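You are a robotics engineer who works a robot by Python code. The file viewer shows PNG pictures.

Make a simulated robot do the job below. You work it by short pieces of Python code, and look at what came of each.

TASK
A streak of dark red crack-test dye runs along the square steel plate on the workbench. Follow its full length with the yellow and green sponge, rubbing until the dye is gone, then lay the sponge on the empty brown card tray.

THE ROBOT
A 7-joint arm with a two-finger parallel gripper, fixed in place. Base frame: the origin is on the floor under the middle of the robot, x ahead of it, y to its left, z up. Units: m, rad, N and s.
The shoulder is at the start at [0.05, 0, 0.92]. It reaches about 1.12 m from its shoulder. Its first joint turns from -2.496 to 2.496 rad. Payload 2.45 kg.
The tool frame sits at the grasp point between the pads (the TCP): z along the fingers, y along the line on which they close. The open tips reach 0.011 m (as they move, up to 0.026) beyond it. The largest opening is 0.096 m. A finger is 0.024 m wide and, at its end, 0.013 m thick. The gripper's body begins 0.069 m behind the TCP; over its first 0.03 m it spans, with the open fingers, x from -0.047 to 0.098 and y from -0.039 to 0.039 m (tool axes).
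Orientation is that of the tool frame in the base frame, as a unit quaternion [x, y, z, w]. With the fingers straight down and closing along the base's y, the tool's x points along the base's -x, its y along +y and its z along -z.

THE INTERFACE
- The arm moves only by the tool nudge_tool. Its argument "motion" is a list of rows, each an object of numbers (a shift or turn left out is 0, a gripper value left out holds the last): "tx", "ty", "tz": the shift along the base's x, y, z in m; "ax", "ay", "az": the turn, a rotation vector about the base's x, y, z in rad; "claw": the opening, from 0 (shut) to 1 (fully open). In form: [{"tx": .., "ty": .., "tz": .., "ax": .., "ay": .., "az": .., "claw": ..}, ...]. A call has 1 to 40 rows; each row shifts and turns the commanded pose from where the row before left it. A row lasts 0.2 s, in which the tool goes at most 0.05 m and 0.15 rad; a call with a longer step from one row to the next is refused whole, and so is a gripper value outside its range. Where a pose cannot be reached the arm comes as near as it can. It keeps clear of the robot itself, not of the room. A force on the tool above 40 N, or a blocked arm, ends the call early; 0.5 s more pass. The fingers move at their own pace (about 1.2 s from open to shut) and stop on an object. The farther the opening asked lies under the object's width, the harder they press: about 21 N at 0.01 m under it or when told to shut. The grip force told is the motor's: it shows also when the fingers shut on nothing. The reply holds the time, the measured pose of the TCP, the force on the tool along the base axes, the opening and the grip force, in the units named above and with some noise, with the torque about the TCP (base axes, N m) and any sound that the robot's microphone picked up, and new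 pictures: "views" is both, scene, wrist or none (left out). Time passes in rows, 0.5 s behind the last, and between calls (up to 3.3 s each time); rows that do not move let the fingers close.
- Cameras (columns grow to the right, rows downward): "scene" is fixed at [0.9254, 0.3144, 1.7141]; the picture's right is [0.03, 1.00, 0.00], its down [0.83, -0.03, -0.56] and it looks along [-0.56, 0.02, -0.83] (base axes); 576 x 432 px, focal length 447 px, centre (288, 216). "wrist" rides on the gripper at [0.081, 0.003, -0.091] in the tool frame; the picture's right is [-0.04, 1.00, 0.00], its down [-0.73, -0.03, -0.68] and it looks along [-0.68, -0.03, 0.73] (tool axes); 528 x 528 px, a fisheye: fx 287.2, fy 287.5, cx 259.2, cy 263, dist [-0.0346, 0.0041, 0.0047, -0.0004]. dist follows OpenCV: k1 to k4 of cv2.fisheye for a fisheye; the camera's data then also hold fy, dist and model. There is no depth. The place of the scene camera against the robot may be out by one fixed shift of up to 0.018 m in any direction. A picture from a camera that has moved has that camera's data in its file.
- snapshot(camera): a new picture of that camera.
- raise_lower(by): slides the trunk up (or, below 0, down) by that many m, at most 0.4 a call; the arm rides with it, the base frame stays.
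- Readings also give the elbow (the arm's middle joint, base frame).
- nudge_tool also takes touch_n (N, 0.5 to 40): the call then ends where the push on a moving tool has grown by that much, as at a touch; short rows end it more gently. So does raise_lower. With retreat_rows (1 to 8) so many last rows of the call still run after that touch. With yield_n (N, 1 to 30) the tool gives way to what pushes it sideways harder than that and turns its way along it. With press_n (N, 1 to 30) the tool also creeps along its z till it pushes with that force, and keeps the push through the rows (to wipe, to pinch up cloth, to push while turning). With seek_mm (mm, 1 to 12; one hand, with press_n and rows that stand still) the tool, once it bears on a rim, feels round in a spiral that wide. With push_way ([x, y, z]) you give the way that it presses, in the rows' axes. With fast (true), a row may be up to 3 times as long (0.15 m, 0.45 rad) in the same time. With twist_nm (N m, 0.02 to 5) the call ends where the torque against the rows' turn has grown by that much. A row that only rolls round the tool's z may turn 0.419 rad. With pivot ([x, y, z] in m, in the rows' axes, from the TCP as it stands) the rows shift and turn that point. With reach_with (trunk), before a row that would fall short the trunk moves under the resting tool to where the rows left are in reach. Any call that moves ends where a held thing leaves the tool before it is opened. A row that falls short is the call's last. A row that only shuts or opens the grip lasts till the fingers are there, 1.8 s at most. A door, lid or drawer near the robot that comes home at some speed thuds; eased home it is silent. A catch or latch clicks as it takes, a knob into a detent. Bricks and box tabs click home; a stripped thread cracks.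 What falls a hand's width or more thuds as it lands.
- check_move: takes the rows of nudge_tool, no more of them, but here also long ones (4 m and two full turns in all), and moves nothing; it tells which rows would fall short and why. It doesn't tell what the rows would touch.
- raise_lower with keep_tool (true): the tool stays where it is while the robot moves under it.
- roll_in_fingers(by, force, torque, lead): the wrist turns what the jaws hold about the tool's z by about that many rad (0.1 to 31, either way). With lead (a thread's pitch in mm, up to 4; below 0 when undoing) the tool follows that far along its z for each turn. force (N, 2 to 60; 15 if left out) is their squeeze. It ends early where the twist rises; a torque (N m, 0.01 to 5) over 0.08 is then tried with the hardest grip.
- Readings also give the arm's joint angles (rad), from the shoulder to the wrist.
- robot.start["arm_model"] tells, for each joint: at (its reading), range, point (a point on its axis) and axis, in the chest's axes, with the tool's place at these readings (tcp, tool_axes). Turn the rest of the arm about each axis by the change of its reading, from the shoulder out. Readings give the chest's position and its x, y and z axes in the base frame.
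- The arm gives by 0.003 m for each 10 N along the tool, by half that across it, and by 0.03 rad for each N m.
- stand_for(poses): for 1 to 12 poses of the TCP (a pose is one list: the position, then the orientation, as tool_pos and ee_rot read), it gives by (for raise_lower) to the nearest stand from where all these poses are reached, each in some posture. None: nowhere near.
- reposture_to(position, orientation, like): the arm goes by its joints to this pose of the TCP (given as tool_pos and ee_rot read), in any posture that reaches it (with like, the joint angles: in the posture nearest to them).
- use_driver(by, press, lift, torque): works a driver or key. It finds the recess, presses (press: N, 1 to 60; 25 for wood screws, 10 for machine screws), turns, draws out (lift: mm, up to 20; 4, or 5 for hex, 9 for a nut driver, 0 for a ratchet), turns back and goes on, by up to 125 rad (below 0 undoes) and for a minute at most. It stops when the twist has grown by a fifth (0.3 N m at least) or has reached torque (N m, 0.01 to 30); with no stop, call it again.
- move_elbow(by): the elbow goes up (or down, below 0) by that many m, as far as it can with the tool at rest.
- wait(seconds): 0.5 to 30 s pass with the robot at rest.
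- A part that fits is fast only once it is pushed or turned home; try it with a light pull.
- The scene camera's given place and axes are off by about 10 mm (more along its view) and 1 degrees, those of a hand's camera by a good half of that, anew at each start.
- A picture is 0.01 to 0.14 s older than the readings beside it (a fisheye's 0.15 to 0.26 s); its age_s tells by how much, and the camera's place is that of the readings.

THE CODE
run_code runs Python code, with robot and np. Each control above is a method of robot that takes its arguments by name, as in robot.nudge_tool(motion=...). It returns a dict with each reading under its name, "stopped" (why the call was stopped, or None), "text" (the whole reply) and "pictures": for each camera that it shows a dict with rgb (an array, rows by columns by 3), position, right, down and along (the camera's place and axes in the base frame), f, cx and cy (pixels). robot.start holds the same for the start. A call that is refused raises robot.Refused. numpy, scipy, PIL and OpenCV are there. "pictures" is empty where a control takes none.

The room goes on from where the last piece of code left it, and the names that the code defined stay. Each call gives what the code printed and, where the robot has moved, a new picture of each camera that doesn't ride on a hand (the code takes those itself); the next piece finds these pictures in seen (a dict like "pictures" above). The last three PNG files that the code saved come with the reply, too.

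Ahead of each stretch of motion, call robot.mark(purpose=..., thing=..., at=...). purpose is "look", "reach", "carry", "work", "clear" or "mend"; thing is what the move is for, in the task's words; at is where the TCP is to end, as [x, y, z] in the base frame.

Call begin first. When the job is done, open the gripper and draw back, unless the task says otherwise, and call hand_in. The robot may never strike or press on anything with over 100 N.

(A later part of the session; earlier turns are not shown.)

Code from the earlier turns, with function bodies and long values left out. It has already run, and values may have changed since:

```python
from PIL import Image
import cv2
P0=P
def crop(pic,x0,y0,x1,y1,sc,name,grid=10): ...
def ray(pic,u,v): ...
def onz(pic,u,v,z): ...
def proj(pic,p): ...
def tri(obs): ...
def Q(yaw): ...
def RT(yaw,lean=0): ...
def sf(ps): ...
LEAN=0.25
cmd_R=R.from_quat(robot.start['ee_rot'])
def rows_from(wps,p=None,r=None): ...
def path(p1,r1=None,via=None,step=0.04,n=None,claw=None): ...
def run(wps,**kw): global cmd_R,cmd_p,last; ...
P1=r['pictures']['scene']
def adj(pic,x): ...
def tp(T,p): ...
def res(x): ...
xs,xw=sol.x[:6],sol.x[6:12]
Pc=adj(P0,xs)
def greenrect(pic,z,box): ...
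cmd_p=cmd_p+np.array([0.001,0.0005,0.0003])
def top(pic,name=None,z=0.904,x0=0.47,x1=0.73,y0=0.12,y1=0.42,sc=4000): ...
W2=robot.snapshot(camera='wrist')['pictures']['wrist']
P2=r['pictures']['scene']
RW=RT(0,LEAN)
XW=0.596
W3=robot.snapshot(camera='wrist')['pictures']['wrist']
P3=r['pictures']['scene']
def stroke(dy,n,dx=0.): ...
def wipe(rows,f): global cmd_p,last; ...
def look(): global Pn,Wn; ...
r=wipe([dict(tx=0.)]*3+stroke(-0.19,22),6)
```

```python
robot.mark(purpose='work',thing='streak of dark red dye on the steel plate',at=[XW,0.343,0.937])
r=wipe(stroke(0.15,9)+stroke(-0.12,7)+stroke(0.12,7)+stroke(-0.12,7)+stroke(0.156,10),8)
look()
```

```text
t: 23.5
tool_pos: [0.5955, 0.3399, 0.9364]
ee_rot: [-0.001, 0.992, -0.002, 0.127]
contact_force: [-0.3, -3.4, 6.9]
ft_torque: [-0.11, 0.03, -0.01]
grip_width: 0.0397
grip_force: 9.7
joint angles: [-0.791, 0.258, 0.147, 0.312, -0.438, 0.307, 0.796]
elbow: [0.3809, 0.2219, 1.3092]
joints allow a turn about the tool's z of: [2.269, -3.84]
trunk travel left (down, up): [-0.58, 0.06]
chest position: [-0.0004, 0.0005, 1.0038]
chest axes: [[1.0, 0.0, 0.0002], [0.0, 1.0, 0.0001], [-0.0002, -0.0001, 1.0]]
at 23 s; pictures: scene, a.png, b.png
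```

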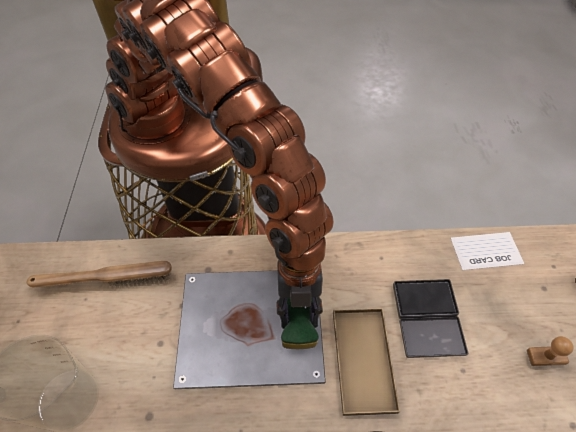

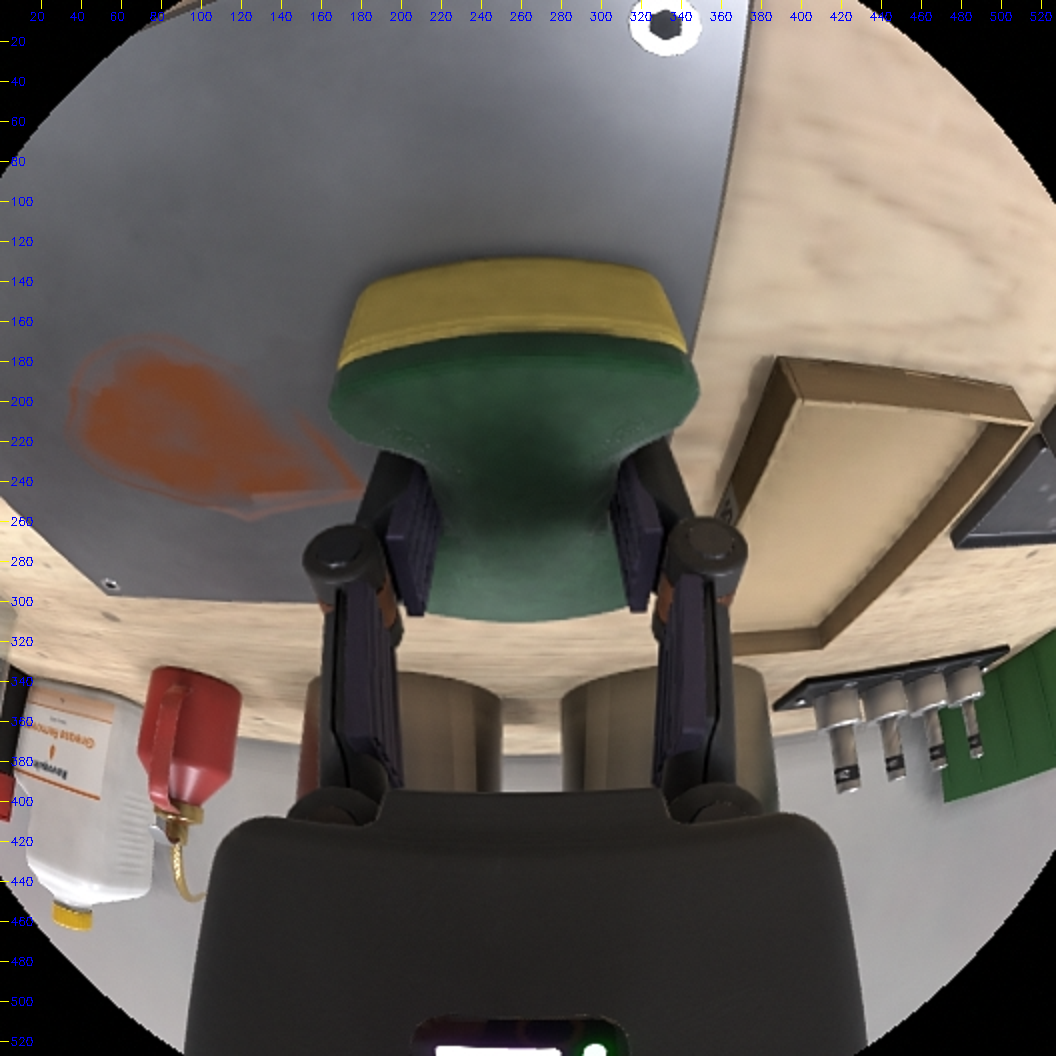

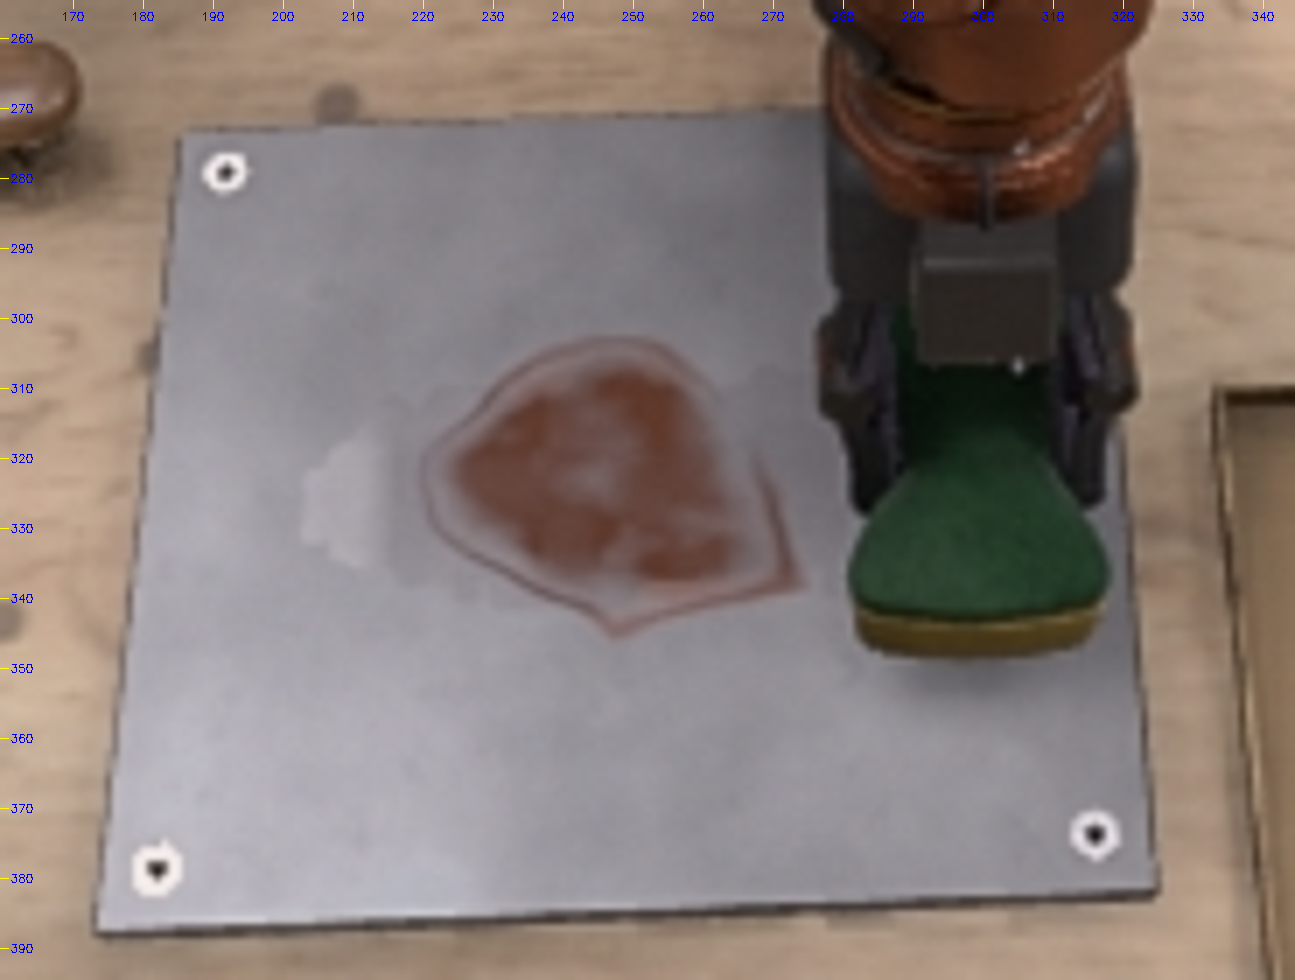

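```python
def avg(cam,n=6):
    ps=[robot.snapshot(camera=cam)['pictures'][cam] for i in range(n)]
    q=dict(ps[-1]); q['rgb']=np.mean([p['rgb'].astype(np.float32) for p in ps],0); return q
def redness():
    q=adj(avg('scene'),xs); im=top(q,x0=0.54,x1=0.66,y0=0.14,y1=0.30,sc=1000)
    red=(im[...,0]-im[...,2])/(im.sum(-1)/3); red-=np.median(red[:8])
    return red
hist=[redness()]
print(hist[-1].sum(),hist[-1].max())
robot.mark(purpose='work',thing='streak of dark red dye on the steel plate',at=[XW,0.34,0.935])
rows=stroke(-0.165,6)+stroke(0.135,5)
for i in range(2): rows+=stroke(-0.13,4)+stroke(0.13,5)
rows+=stroke(-0.13,5)+stroke(0.16,6)
print(len(rows),max(abs(q['ty']) for q in rows))
r=wipe(rows,10)
look(); hist.append(redness()); print(hist[-1].sum(),hist[-1].max())
```

```text
2054.8855 0.8567198
40 0.04604166666666667
t: 31.9
tool_pos: [0.597, 0.3394, 0.9347]
ee_rot: [0.0, 0.992, -0.003, 0.127]
contact_force: [-0.8, -3.9, 9.9]
ft_torque: [-0.11, -0.04, -0.05]
grip_width: 0.0397
grip_force: 10.3
joint angles: [-0.663, 0.262, 0.037, 0.318, -0.255, 0.297, 0.75]
elbow: [0.3779, 0.2331, 1.3093]
joints allow a turn about the tool's z of: [2.269, -3.84]
trunk travel left (down, up): [-0.58, 0.06]
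chest position: [-0.0004, 0.0005, 1.0038]
chest axes: [[1.0, 0.0, 0.0003], [0.0, 1.0, 0.0002], [-0.0003, -0.0002, 1.0]]
1924.4376 0.83663607
at 32 s; pictures: scene, a.png, b.png
```

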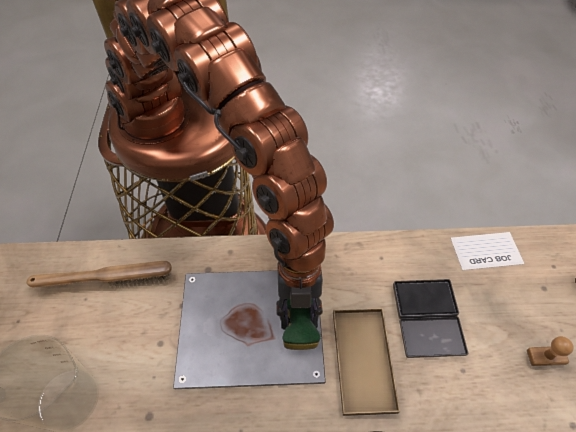

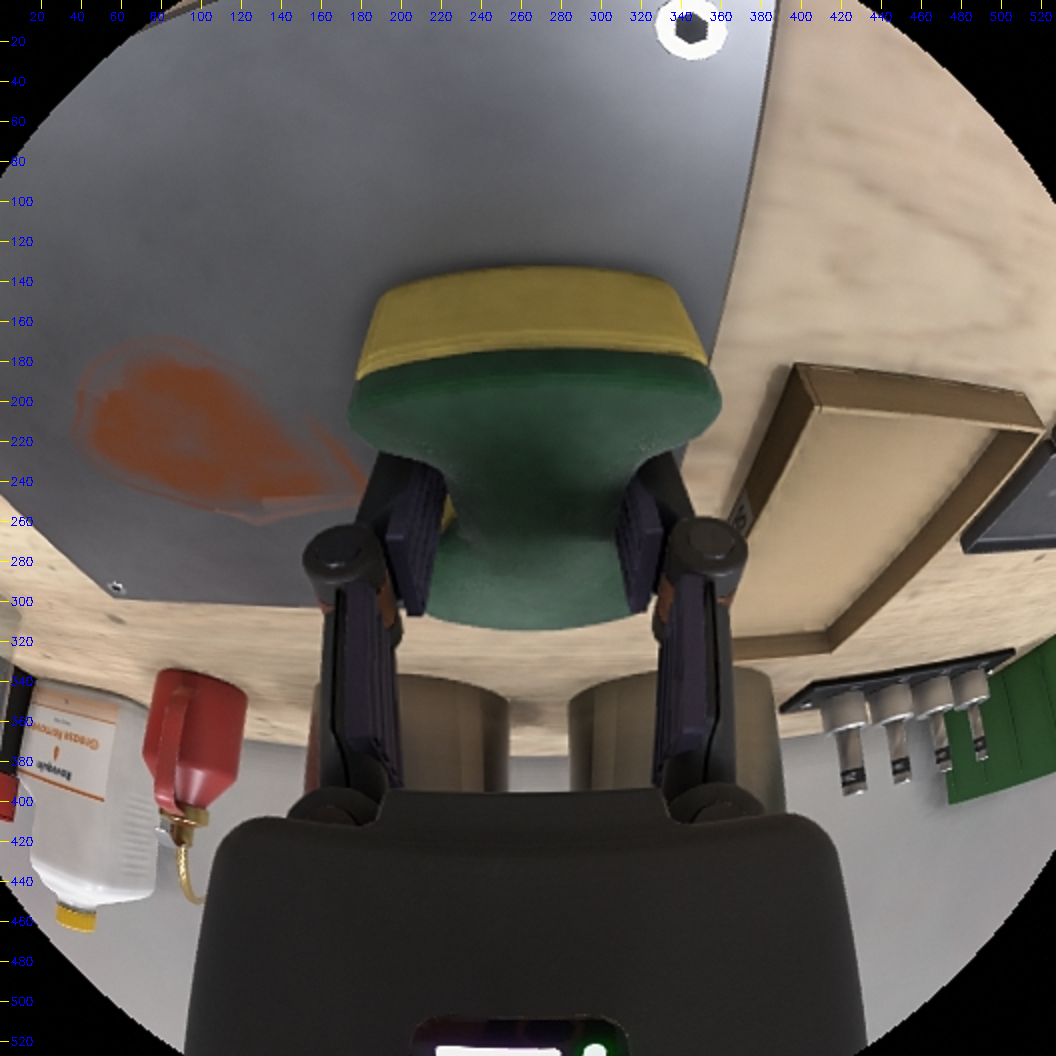

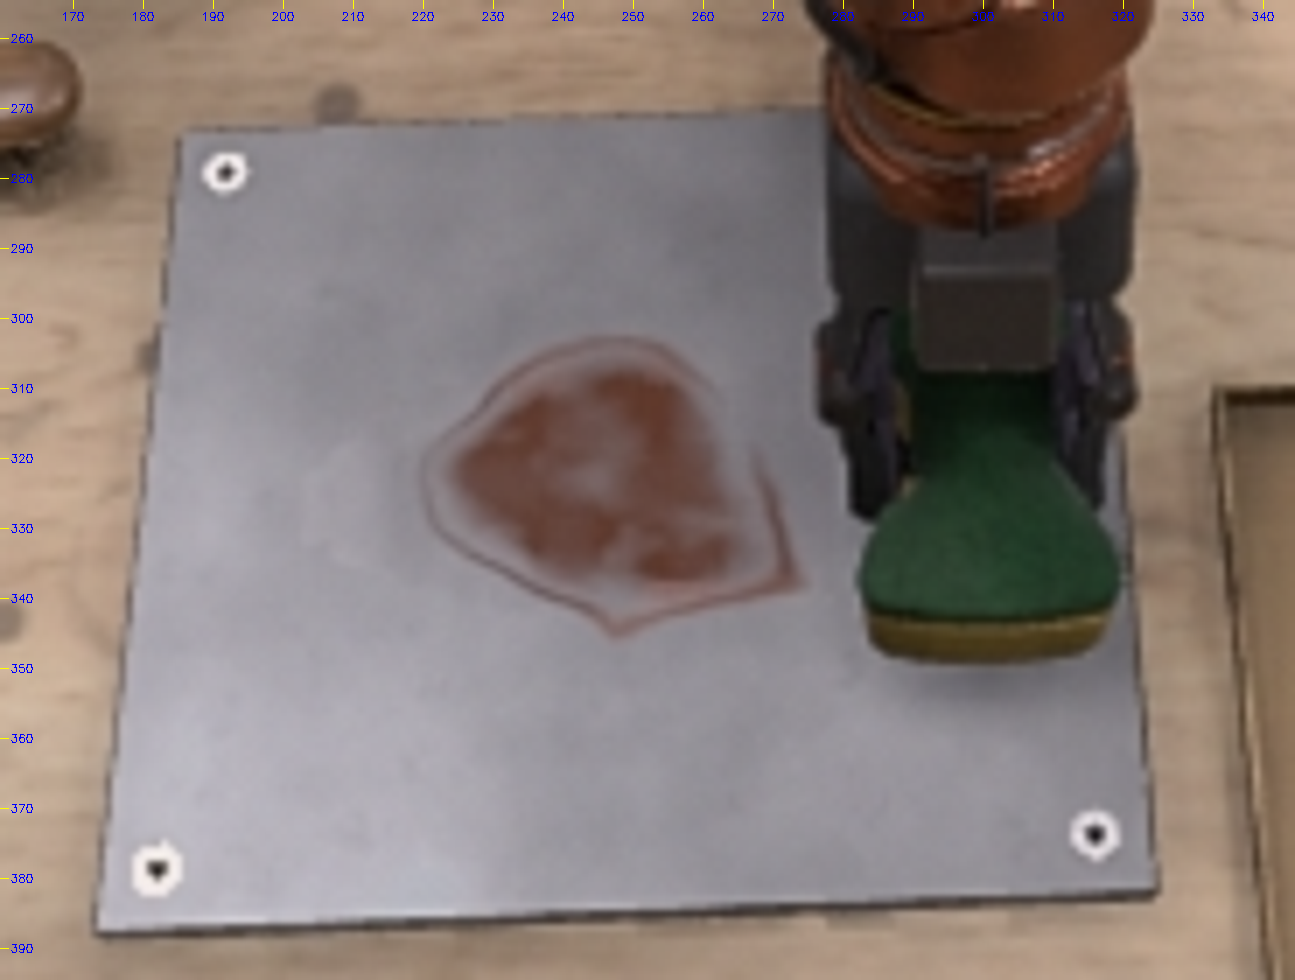

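```python
def showmaps(ms,name,lims):
    o=[cv2.applyColorMap(np.clip((m-lo)/(hi-lo)*255,0,255).astype(np.uint8),cv2.COLORMAP_TURBO)[...,::-1] for m,(lo,hi) in zip(ms,lims)]
    Image.fromarray(cv2.resize(np.hstack(o),None,fx=4,fy=4,interpolation=cv2.INTER_NEAREST)).save(name)
showmaps([hist[0],hist[1],hist[0]-hist[1]],'a.png',[(0,1),(0,1),(-0.1,0.2)])
for i in range(14,106,4):
    a,b=hist[0][i:i+4,50:],hist[1][i:i+4,50:]; mk=a>0.15
    print('%.3f'%(0.542+i/1000),mk.sum(),round(float(a[mk].mean()),3) if mk.any() else None,round(float(b[mk].mean()),3) if mk.any() else None)
q=avg('scene',10); crop(q['rgb'].astype(np.uint8),268,290,332,356,16,'b.png')
q=avg('wrist',6); crop(np.clip((q['rgb']/255)**0.6*255,0,255).astype(np.uint8),140,120,390,330,5,'c.png')
```

```text
0.556 0 None None
0.560 19 0.163 0.16
0.564 126 0.181 0.174
0.568 198 0.255 0.247
0.572 213 0.419 0.407
0.576 212 0.536 0.517
0.580 230 0.55 0.525
0.584 249 0.514 0.487
0.588 269 0.499 0.471
0.592 285 0.487 0.46
0.596 291 0.45 0.424
0.600 294 0.438 0.412
0.604 306 0.449 0.425
0.608 306 0.46 0.437
0.612 285 0.456 0.432
0.616 270 0.45 0.427
0.620 258 0.431 0.409
0.624 235 0.378 0.357
0.628 176 0.276 0.271
0.632 128 0.217 0.214
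0.636 74 0.182 0.182
0.640 23 0.195 0.192
0.644 0 None None
at 32 s; pictures: a.png, b.png, c.png
```

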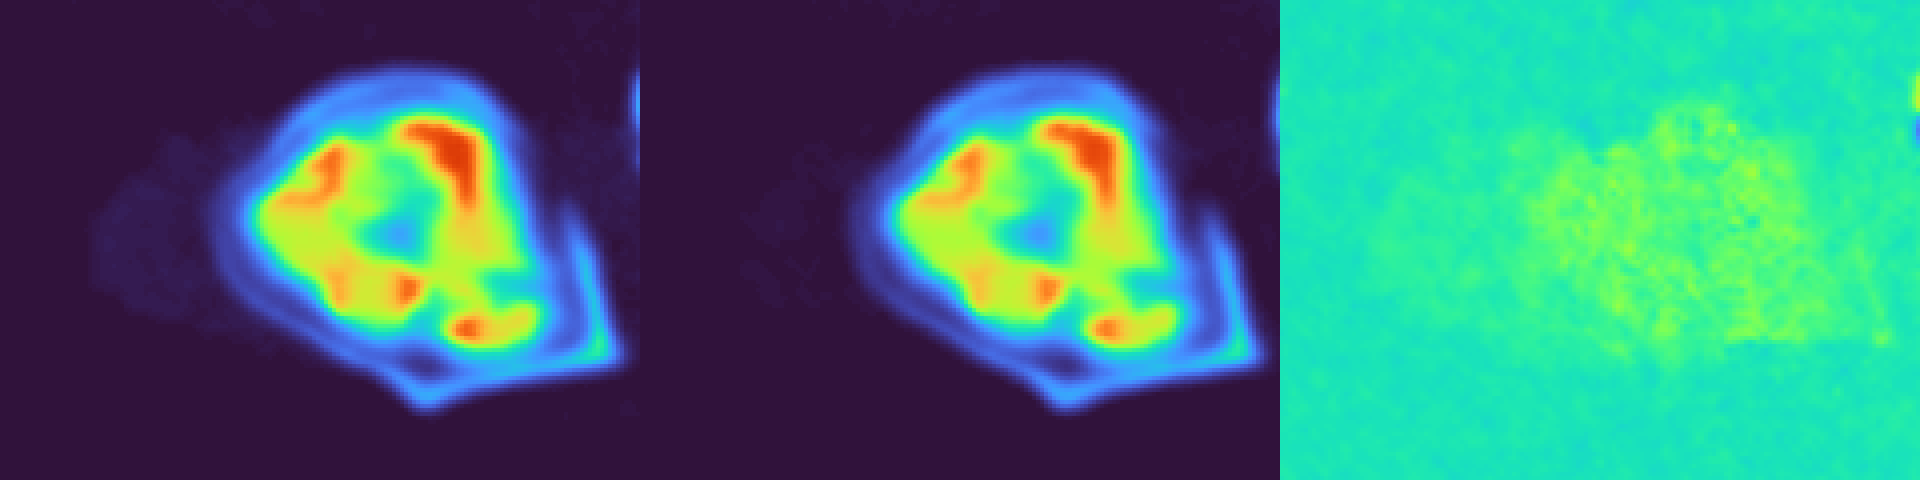

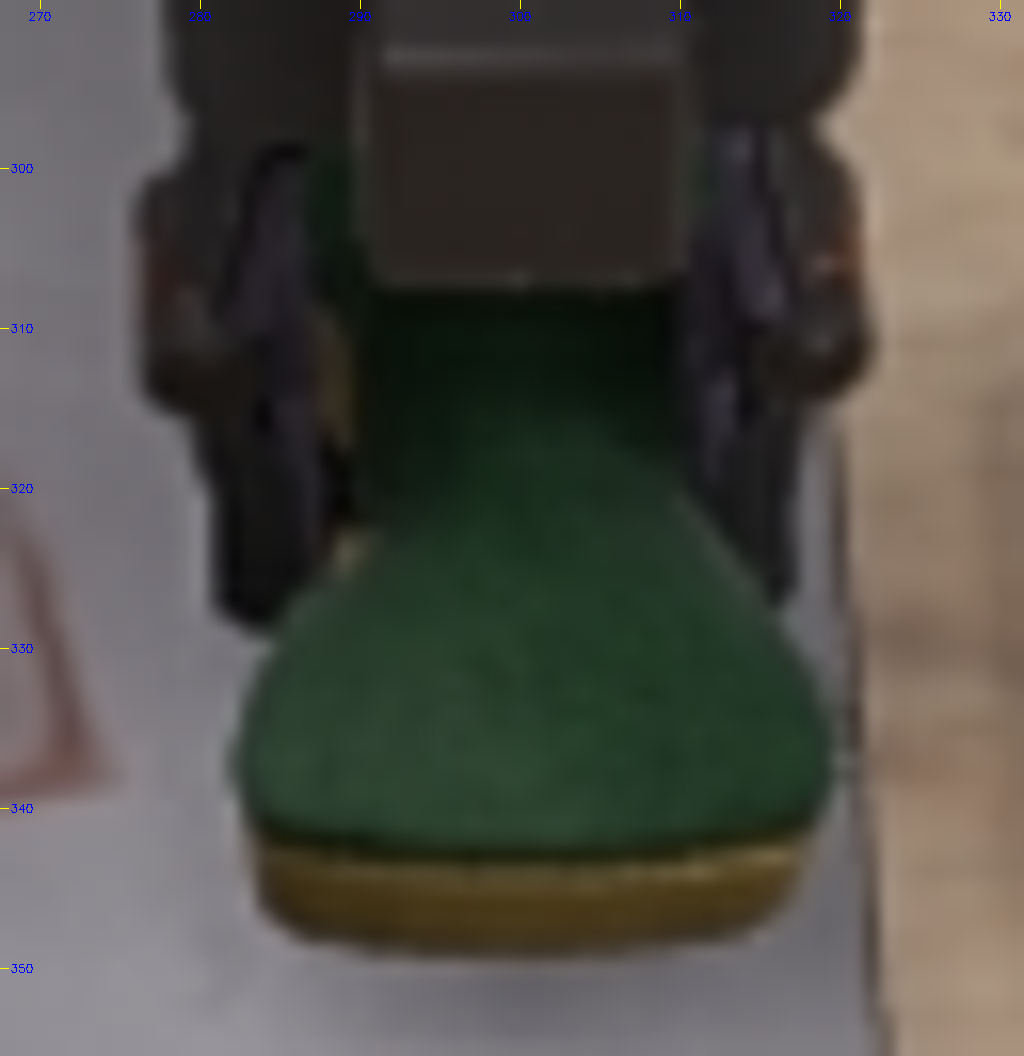

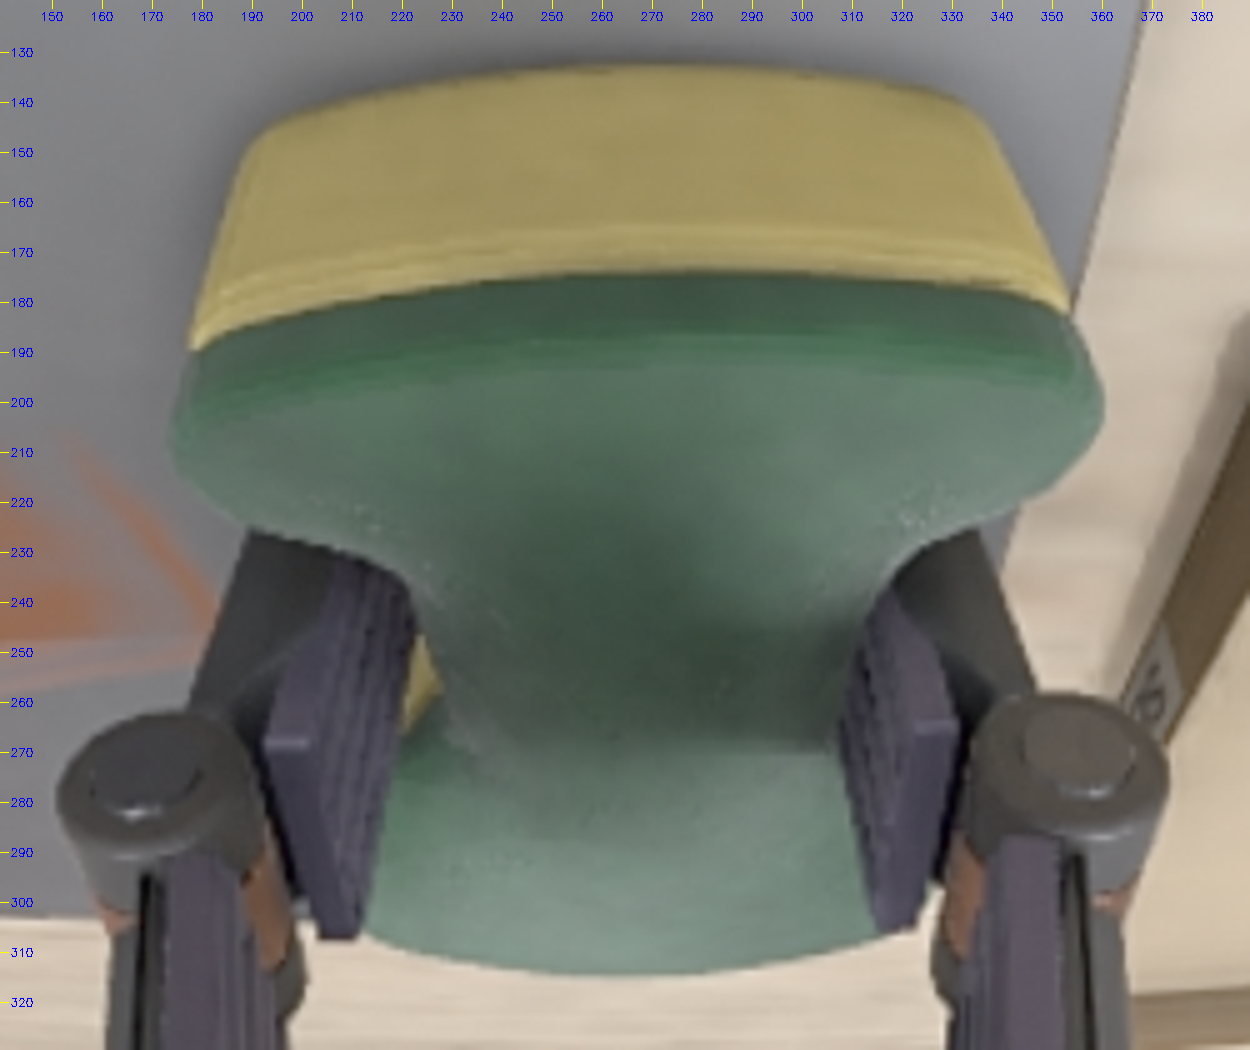

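```python
def redmap(q):
    q=adj(q,xs); q['rgb']=q['rgb'].astype(np.float32); im=top(q,x0=0.54,x1=0.66,y0=0.14,y1=0.30,sc=1000)
    red=(im[...,0]-im[...,2])/(im.sum(-1)/3); red-=np.median(red[:8]); return red
Pa=dict(P0); Pa['rgb']=np.mean([p['rgb'].astype(np.float32) for p in (P0,P1,P2,robot.start['pictures']['scene'])],0)
r0=redmap(Pa); r3=redmap(P3)
for nm,sl in dict(toprim=np.s_[16:24,90:115],botrim=np.s_[94:104,100:120],botright=np.s_[89:95,125:145]).items():
    print(nm,[round(float(m[sl].mean()),4) for m in (r0,r3,hist[0],hist[1])])
Pb=avg('scene',12); Wb=avg('wrist',8)
kw=dict(x0=0.54,x1=0.66,y0=0.15,y1=0.31,sc=5000)
f=lambda q:np.clip(q,0,255).astype(np.uint8)
Image.fromarray(np.vstack([np.hstack([f(top(adj(Pa,xs),**kw)),f(top(adj(Pb,xs),**kw))]),np.hstack([f(top(adj(W3,xw),**kw)*1.5),f(top(adj(Wb,xw),**kw)*1.5)])])).save('a.png')
```

```text
toprim [0.1105, 0.119, 0.1124, 0.112]
botrim [0.1121, 0.1099, 0.1106, 0.1102]
botright [0.1985, 0.2017, 0.198, 0.1965]
at 32 s; pictures: a.png
```

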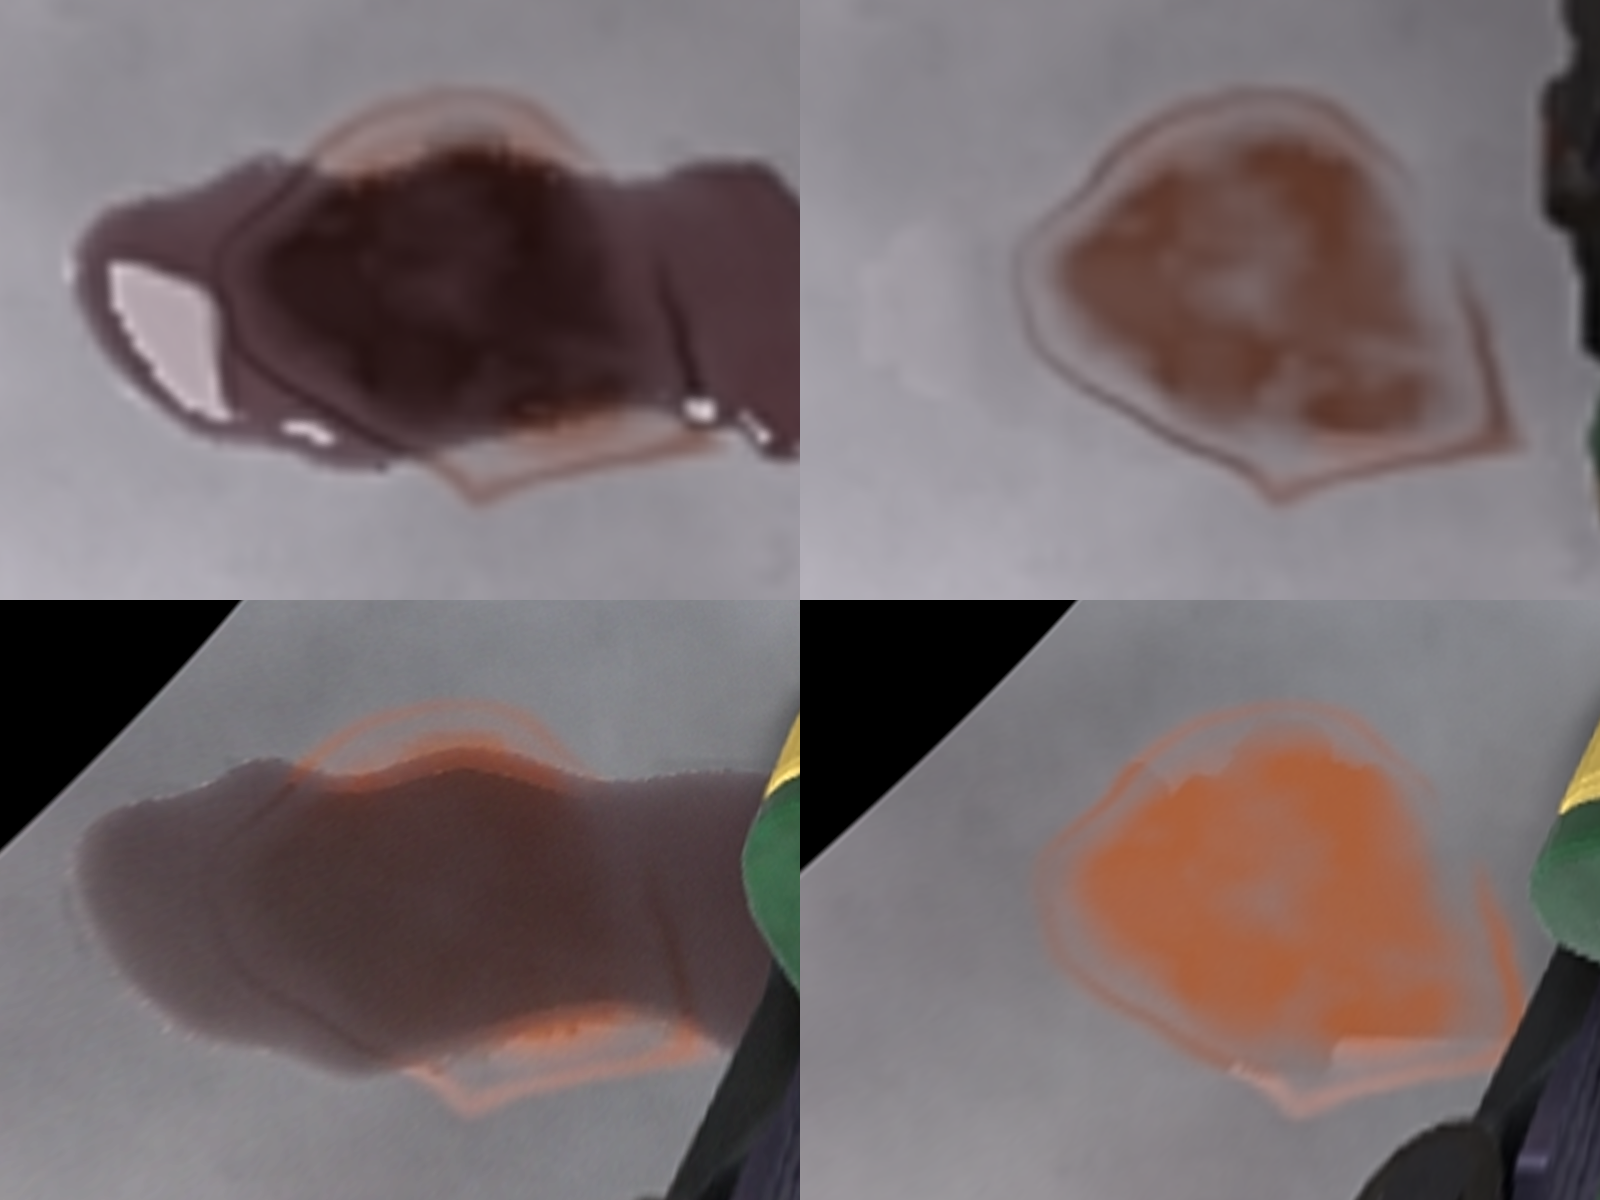

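```python
def film(q,x,name=None,lim=(-0.015,0.04)):
    q=adj(q,x); im=top(q,x0=0.50,x1=0.70,y0=0.10,y1=0.40,sc=1000); im=cv2.GaussianBlur(im,(0,0),1.5)
    m=np.log((im[...,0]+1)/(im[...,1]+1)); m-=np.median(m[150:180,40:190])
    o=cv2.applyColorMap(np.clip((m-lim[0])/(lim[1]-lim[0])*255,0,255).astype(np.uint8),cv2.COLORMAP_TURBO)[...,::-1]
    o=cv2.resize(o,None,fx=4,fy=4,interpolation=cv2.INTER_NEAREST).copy()
    for y in np.arange(0.12,0.4,0.02): cv2.putText(o,'%.2f'%y,(int((y-0.1)*4000)-14,16),0,0.45,(255,255,255),1)
    for x_ in np.arange(0.52,0.7,0.02): cv2.putText(o,'%.2f'%x_,(2,int((x_-0.5)*4000)+4),0,0.45,(255,255,255),1)
    if name: Image.fromarray(o).save(name)
    return m
Pb=avg('scene',30)
m=film(Pb,xs,'a.png'); m0=film(Pa,xs); mw=film(avg('wrist',16),xw,'b.png')
print('start',m0[80:90,72:90].mean(),m0[85:115,190:210].mean(),'now',m[80:90,72:90].mean(),m[90:115,68:85].mean(),m[75:88,178:195].mean())
```

```text
start 0.20995009 0.3340084 now 0.007985852 0.00828856 0.013726464
at 32 s; pictures: a.png, b.png
```

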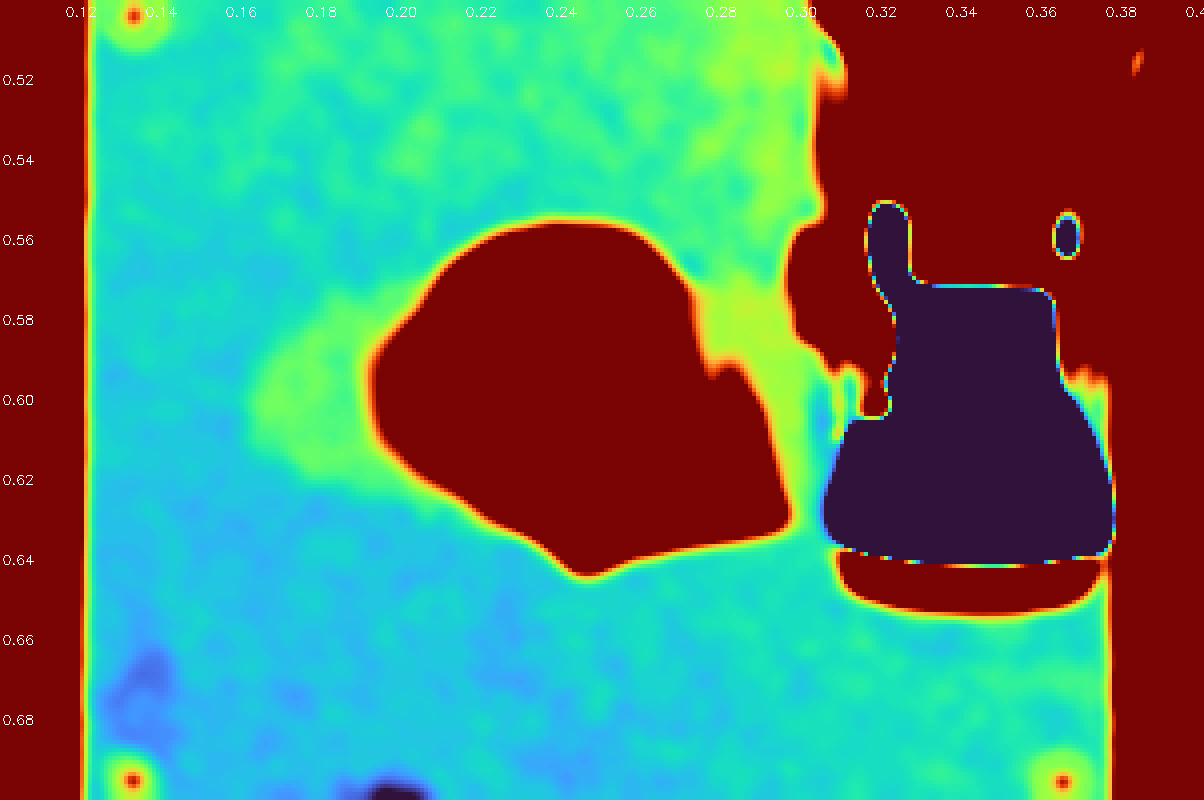

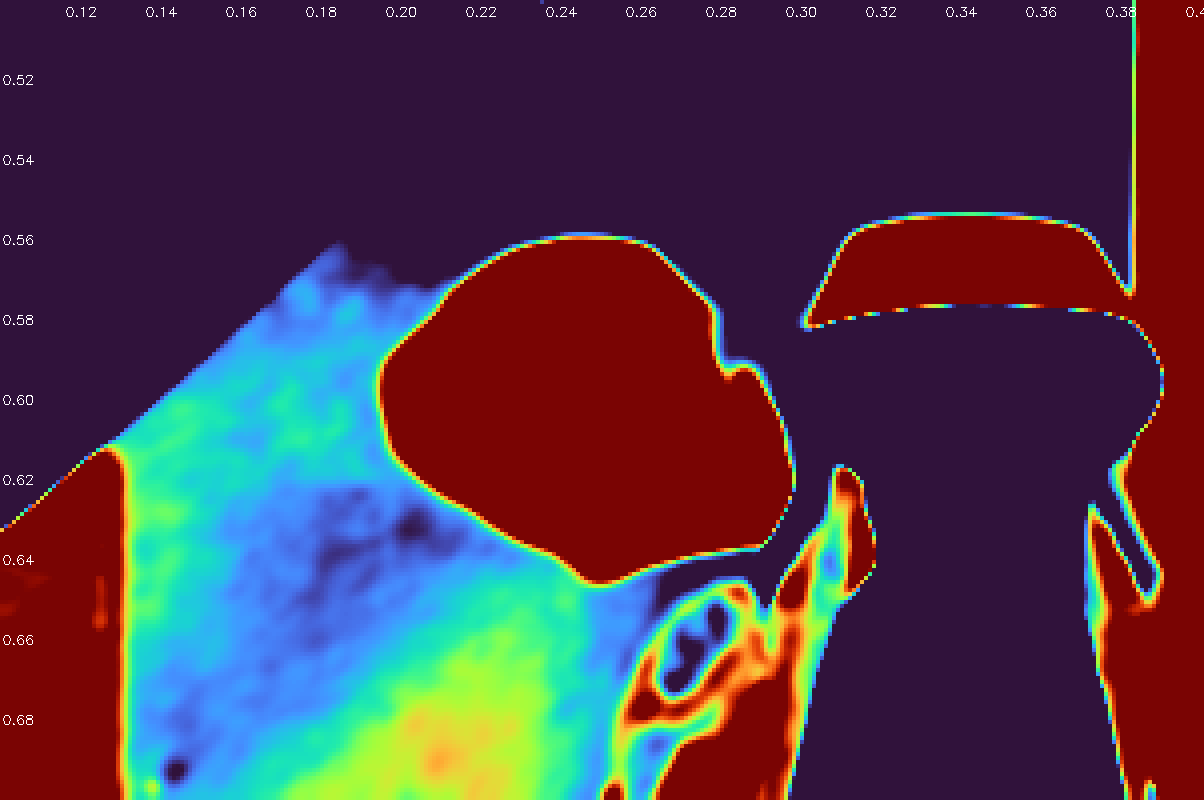

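```python
robot.mark(purpose='work',thing='streak of dark red dye on the steel plate',at=[XW+0.01,0.34,0.936])
def lane(rows,dx):
    for q,k in zip(rows,(0.6,0.4)): q['tx']+=dx*k
    return rows
rows=lane(stroke(-0.186,10),-0.009)+stroke(0.188,10)+lane(stroke(-0.188,10),0.02)+stroke(0.19,10)
r=wipe(rows,9)
look(); hist.append(redness()); print(hist[-1].sum(),hist[-1].max())
Pb2=avg('scene',30); m2=film(Pb2,xs,'c.png')
print('now',m2[80:90,72:90].mean(),m2[90:115,68:85].mean(),m2[75:88,178:195].mean(),'bg',m2[90:115,35:55].mean())
```

```text
t: 40.4
tool_pos: [0.6073, 0.3423, 0.9347]
ee_rot: [0.0, 0.992, -0.003, 0.127]
contact_force: [-1.4, -5.3, 9.2]
ft_torque: [-0.15, -0.01, -0.03]
grip_width: 0.0397
grip_force: 10.1
joint angles: [-0.593, 0.272, -0.021, 0.302, -0.155, 0.305, 0.709]
elbow: [0.3809, 0.2384, 1.3048]
joints allow a turn about the tool's z of: [2.269, -3.665]
trunk travel left (down, up): [-0.58, 0.06]
chest position: [-0.0005, 0.0004, 1.0038]
chest axes: [[1.0, 0.0, 0.0003], [0.0, 1.0, 0.0002], [-0.0003, -0.0002, 1.0]]
1877.7625 0.81848407
now 0.0012432057 0.00064659095 0.007223266 bg 0.00076447165
at 40 s; pictures: scene, a.png, b.png, c.png
```

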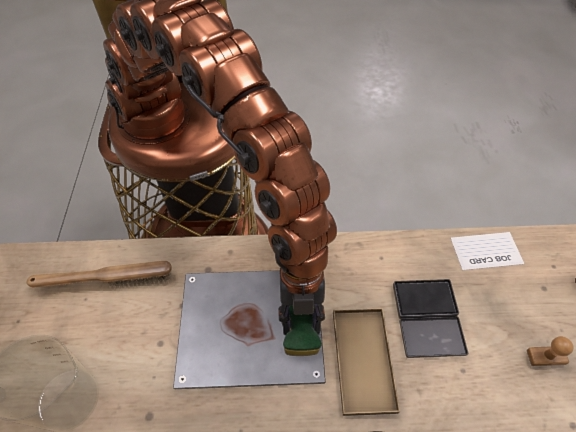

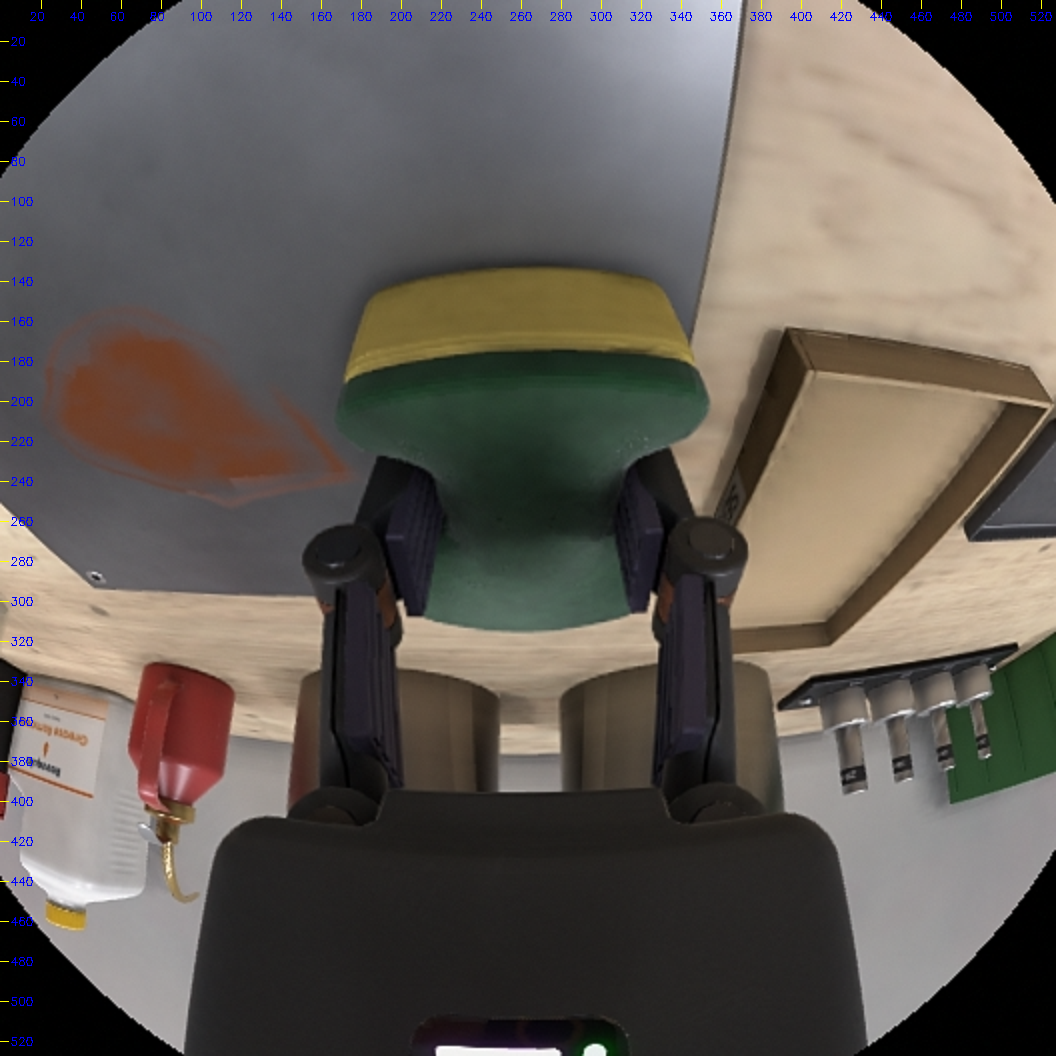

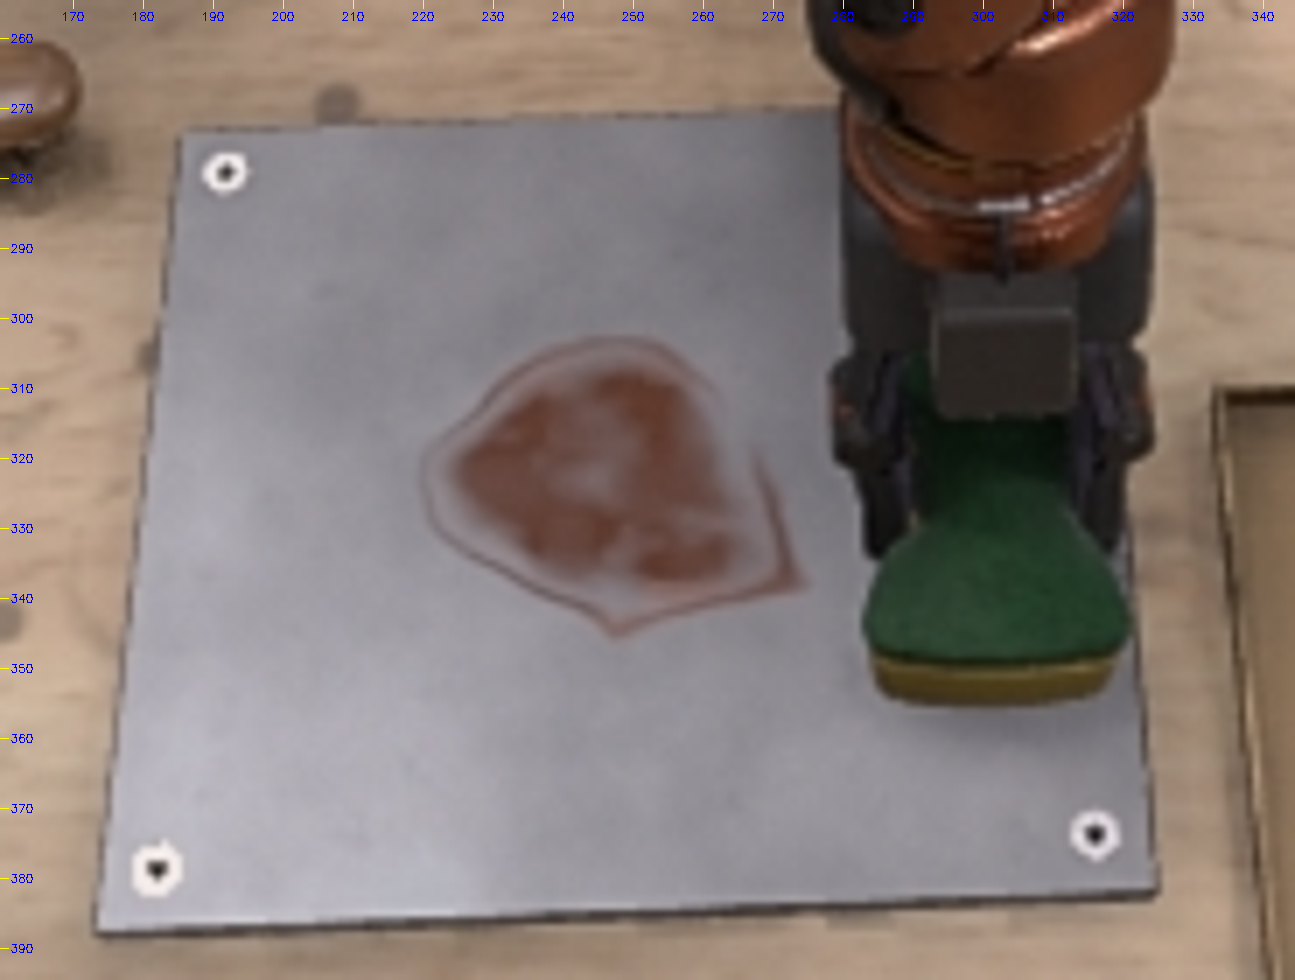

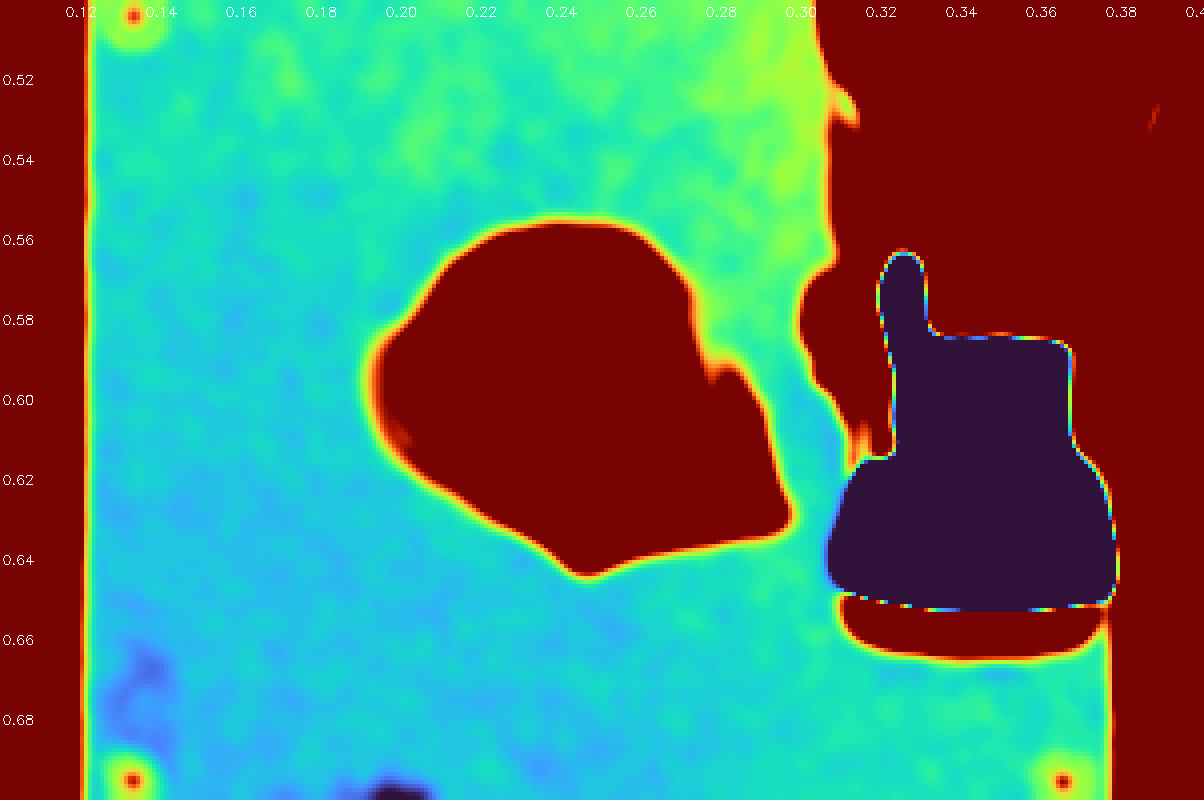

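```python
for nm,sl in dict(toprim=np.s_[16:24,90:115],botrim=np.s_[94:104,100:120],botright=np.s_[89:95,125:145],leftfilm=np.s_[50:70,28:45],leftrim=np.s_[50:65,53:59],rightline=np.s_[58:80,141:150],core=np.s_[40:75,75:125]).items():
    print(nm,[round(float(m[sl].mean()),4) for m in [r0]+hist])
showmaps([hist[1],hist[2],hist[1]-hist[2]],'a.png',[(0,1),(0,1),(-0.1,0.2)])
Wc=adj(avg('wrist',4),xw)
crop(f(Wc['rgb']),340,150,528,340,6,'b.png')
for nm,uv in dict(nl=(406,183),nr=(525,202),fr=(416,322)).items(): print(nm,onz(Wc,*uv,0.913))
for nm,uv in dict(nl=(393.5,163.5),nr=(515,183)).items(): print(nm,onz(Wc,*uv,0.8995))
for nm,uv in dict(nl=(333,310),nr=(381.3,308.7),fl=(342.5,412.5),fr=(398.5,410.3)).items(): print(nm,onz(Pc,*uv,0.913))
print('sponge near bottom',onz(Wc,262,133,0.906),'far bottom',onz(Pc,301,355,0.908))
print(robot.check_move(motion=rows_from([([0.607,0.345,0.975],RW),([0.665,0.45,0.972],RW),([0.667,0.45,0.94],RW),([0.63,0.45,1.03],RW)]))['text'])
```

```text
toprim [0.1105, 0.1124, 0.112, 0.1113]
botrim [0.1121, 0.1106, 0.1102, 0.1103]
botright [0.1985, 0.198, 0.1965, 0.1959]
leftfilm [0.108, 0.0132, 0.0039, -0.0052]
leftrim [0.2972, 0.0635, 0.0535, 0.0425]
rightline [0.345, 0.1536, 0.1391, 0.1306]
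core [0.6052, 0.5236, 0.4979, 0.4917]
nl [0.5825 0.4073 0.913 ]
nr [0.5845 0.4997 0.913 ]
fr [0.7664 0.5006 0.913 ]
nl [0.5823 0.4056 0.8995]
nr [0.5822 0.4982 0.8995]
nl [0.5827 0.4046 0.913 ]
nr [0.5837 0.4948 0.913 ]
fl [0.761  0.4038 0.913 ]
fr [0.7611 0.4959 0.913 ]
sponge near bottom [0.5647 0.3441 0.906 ] far bottom [0.6628 0.3408 0.908 ]
every row is in reach
at 40 s; pictures: scene, a.png, b.png
```

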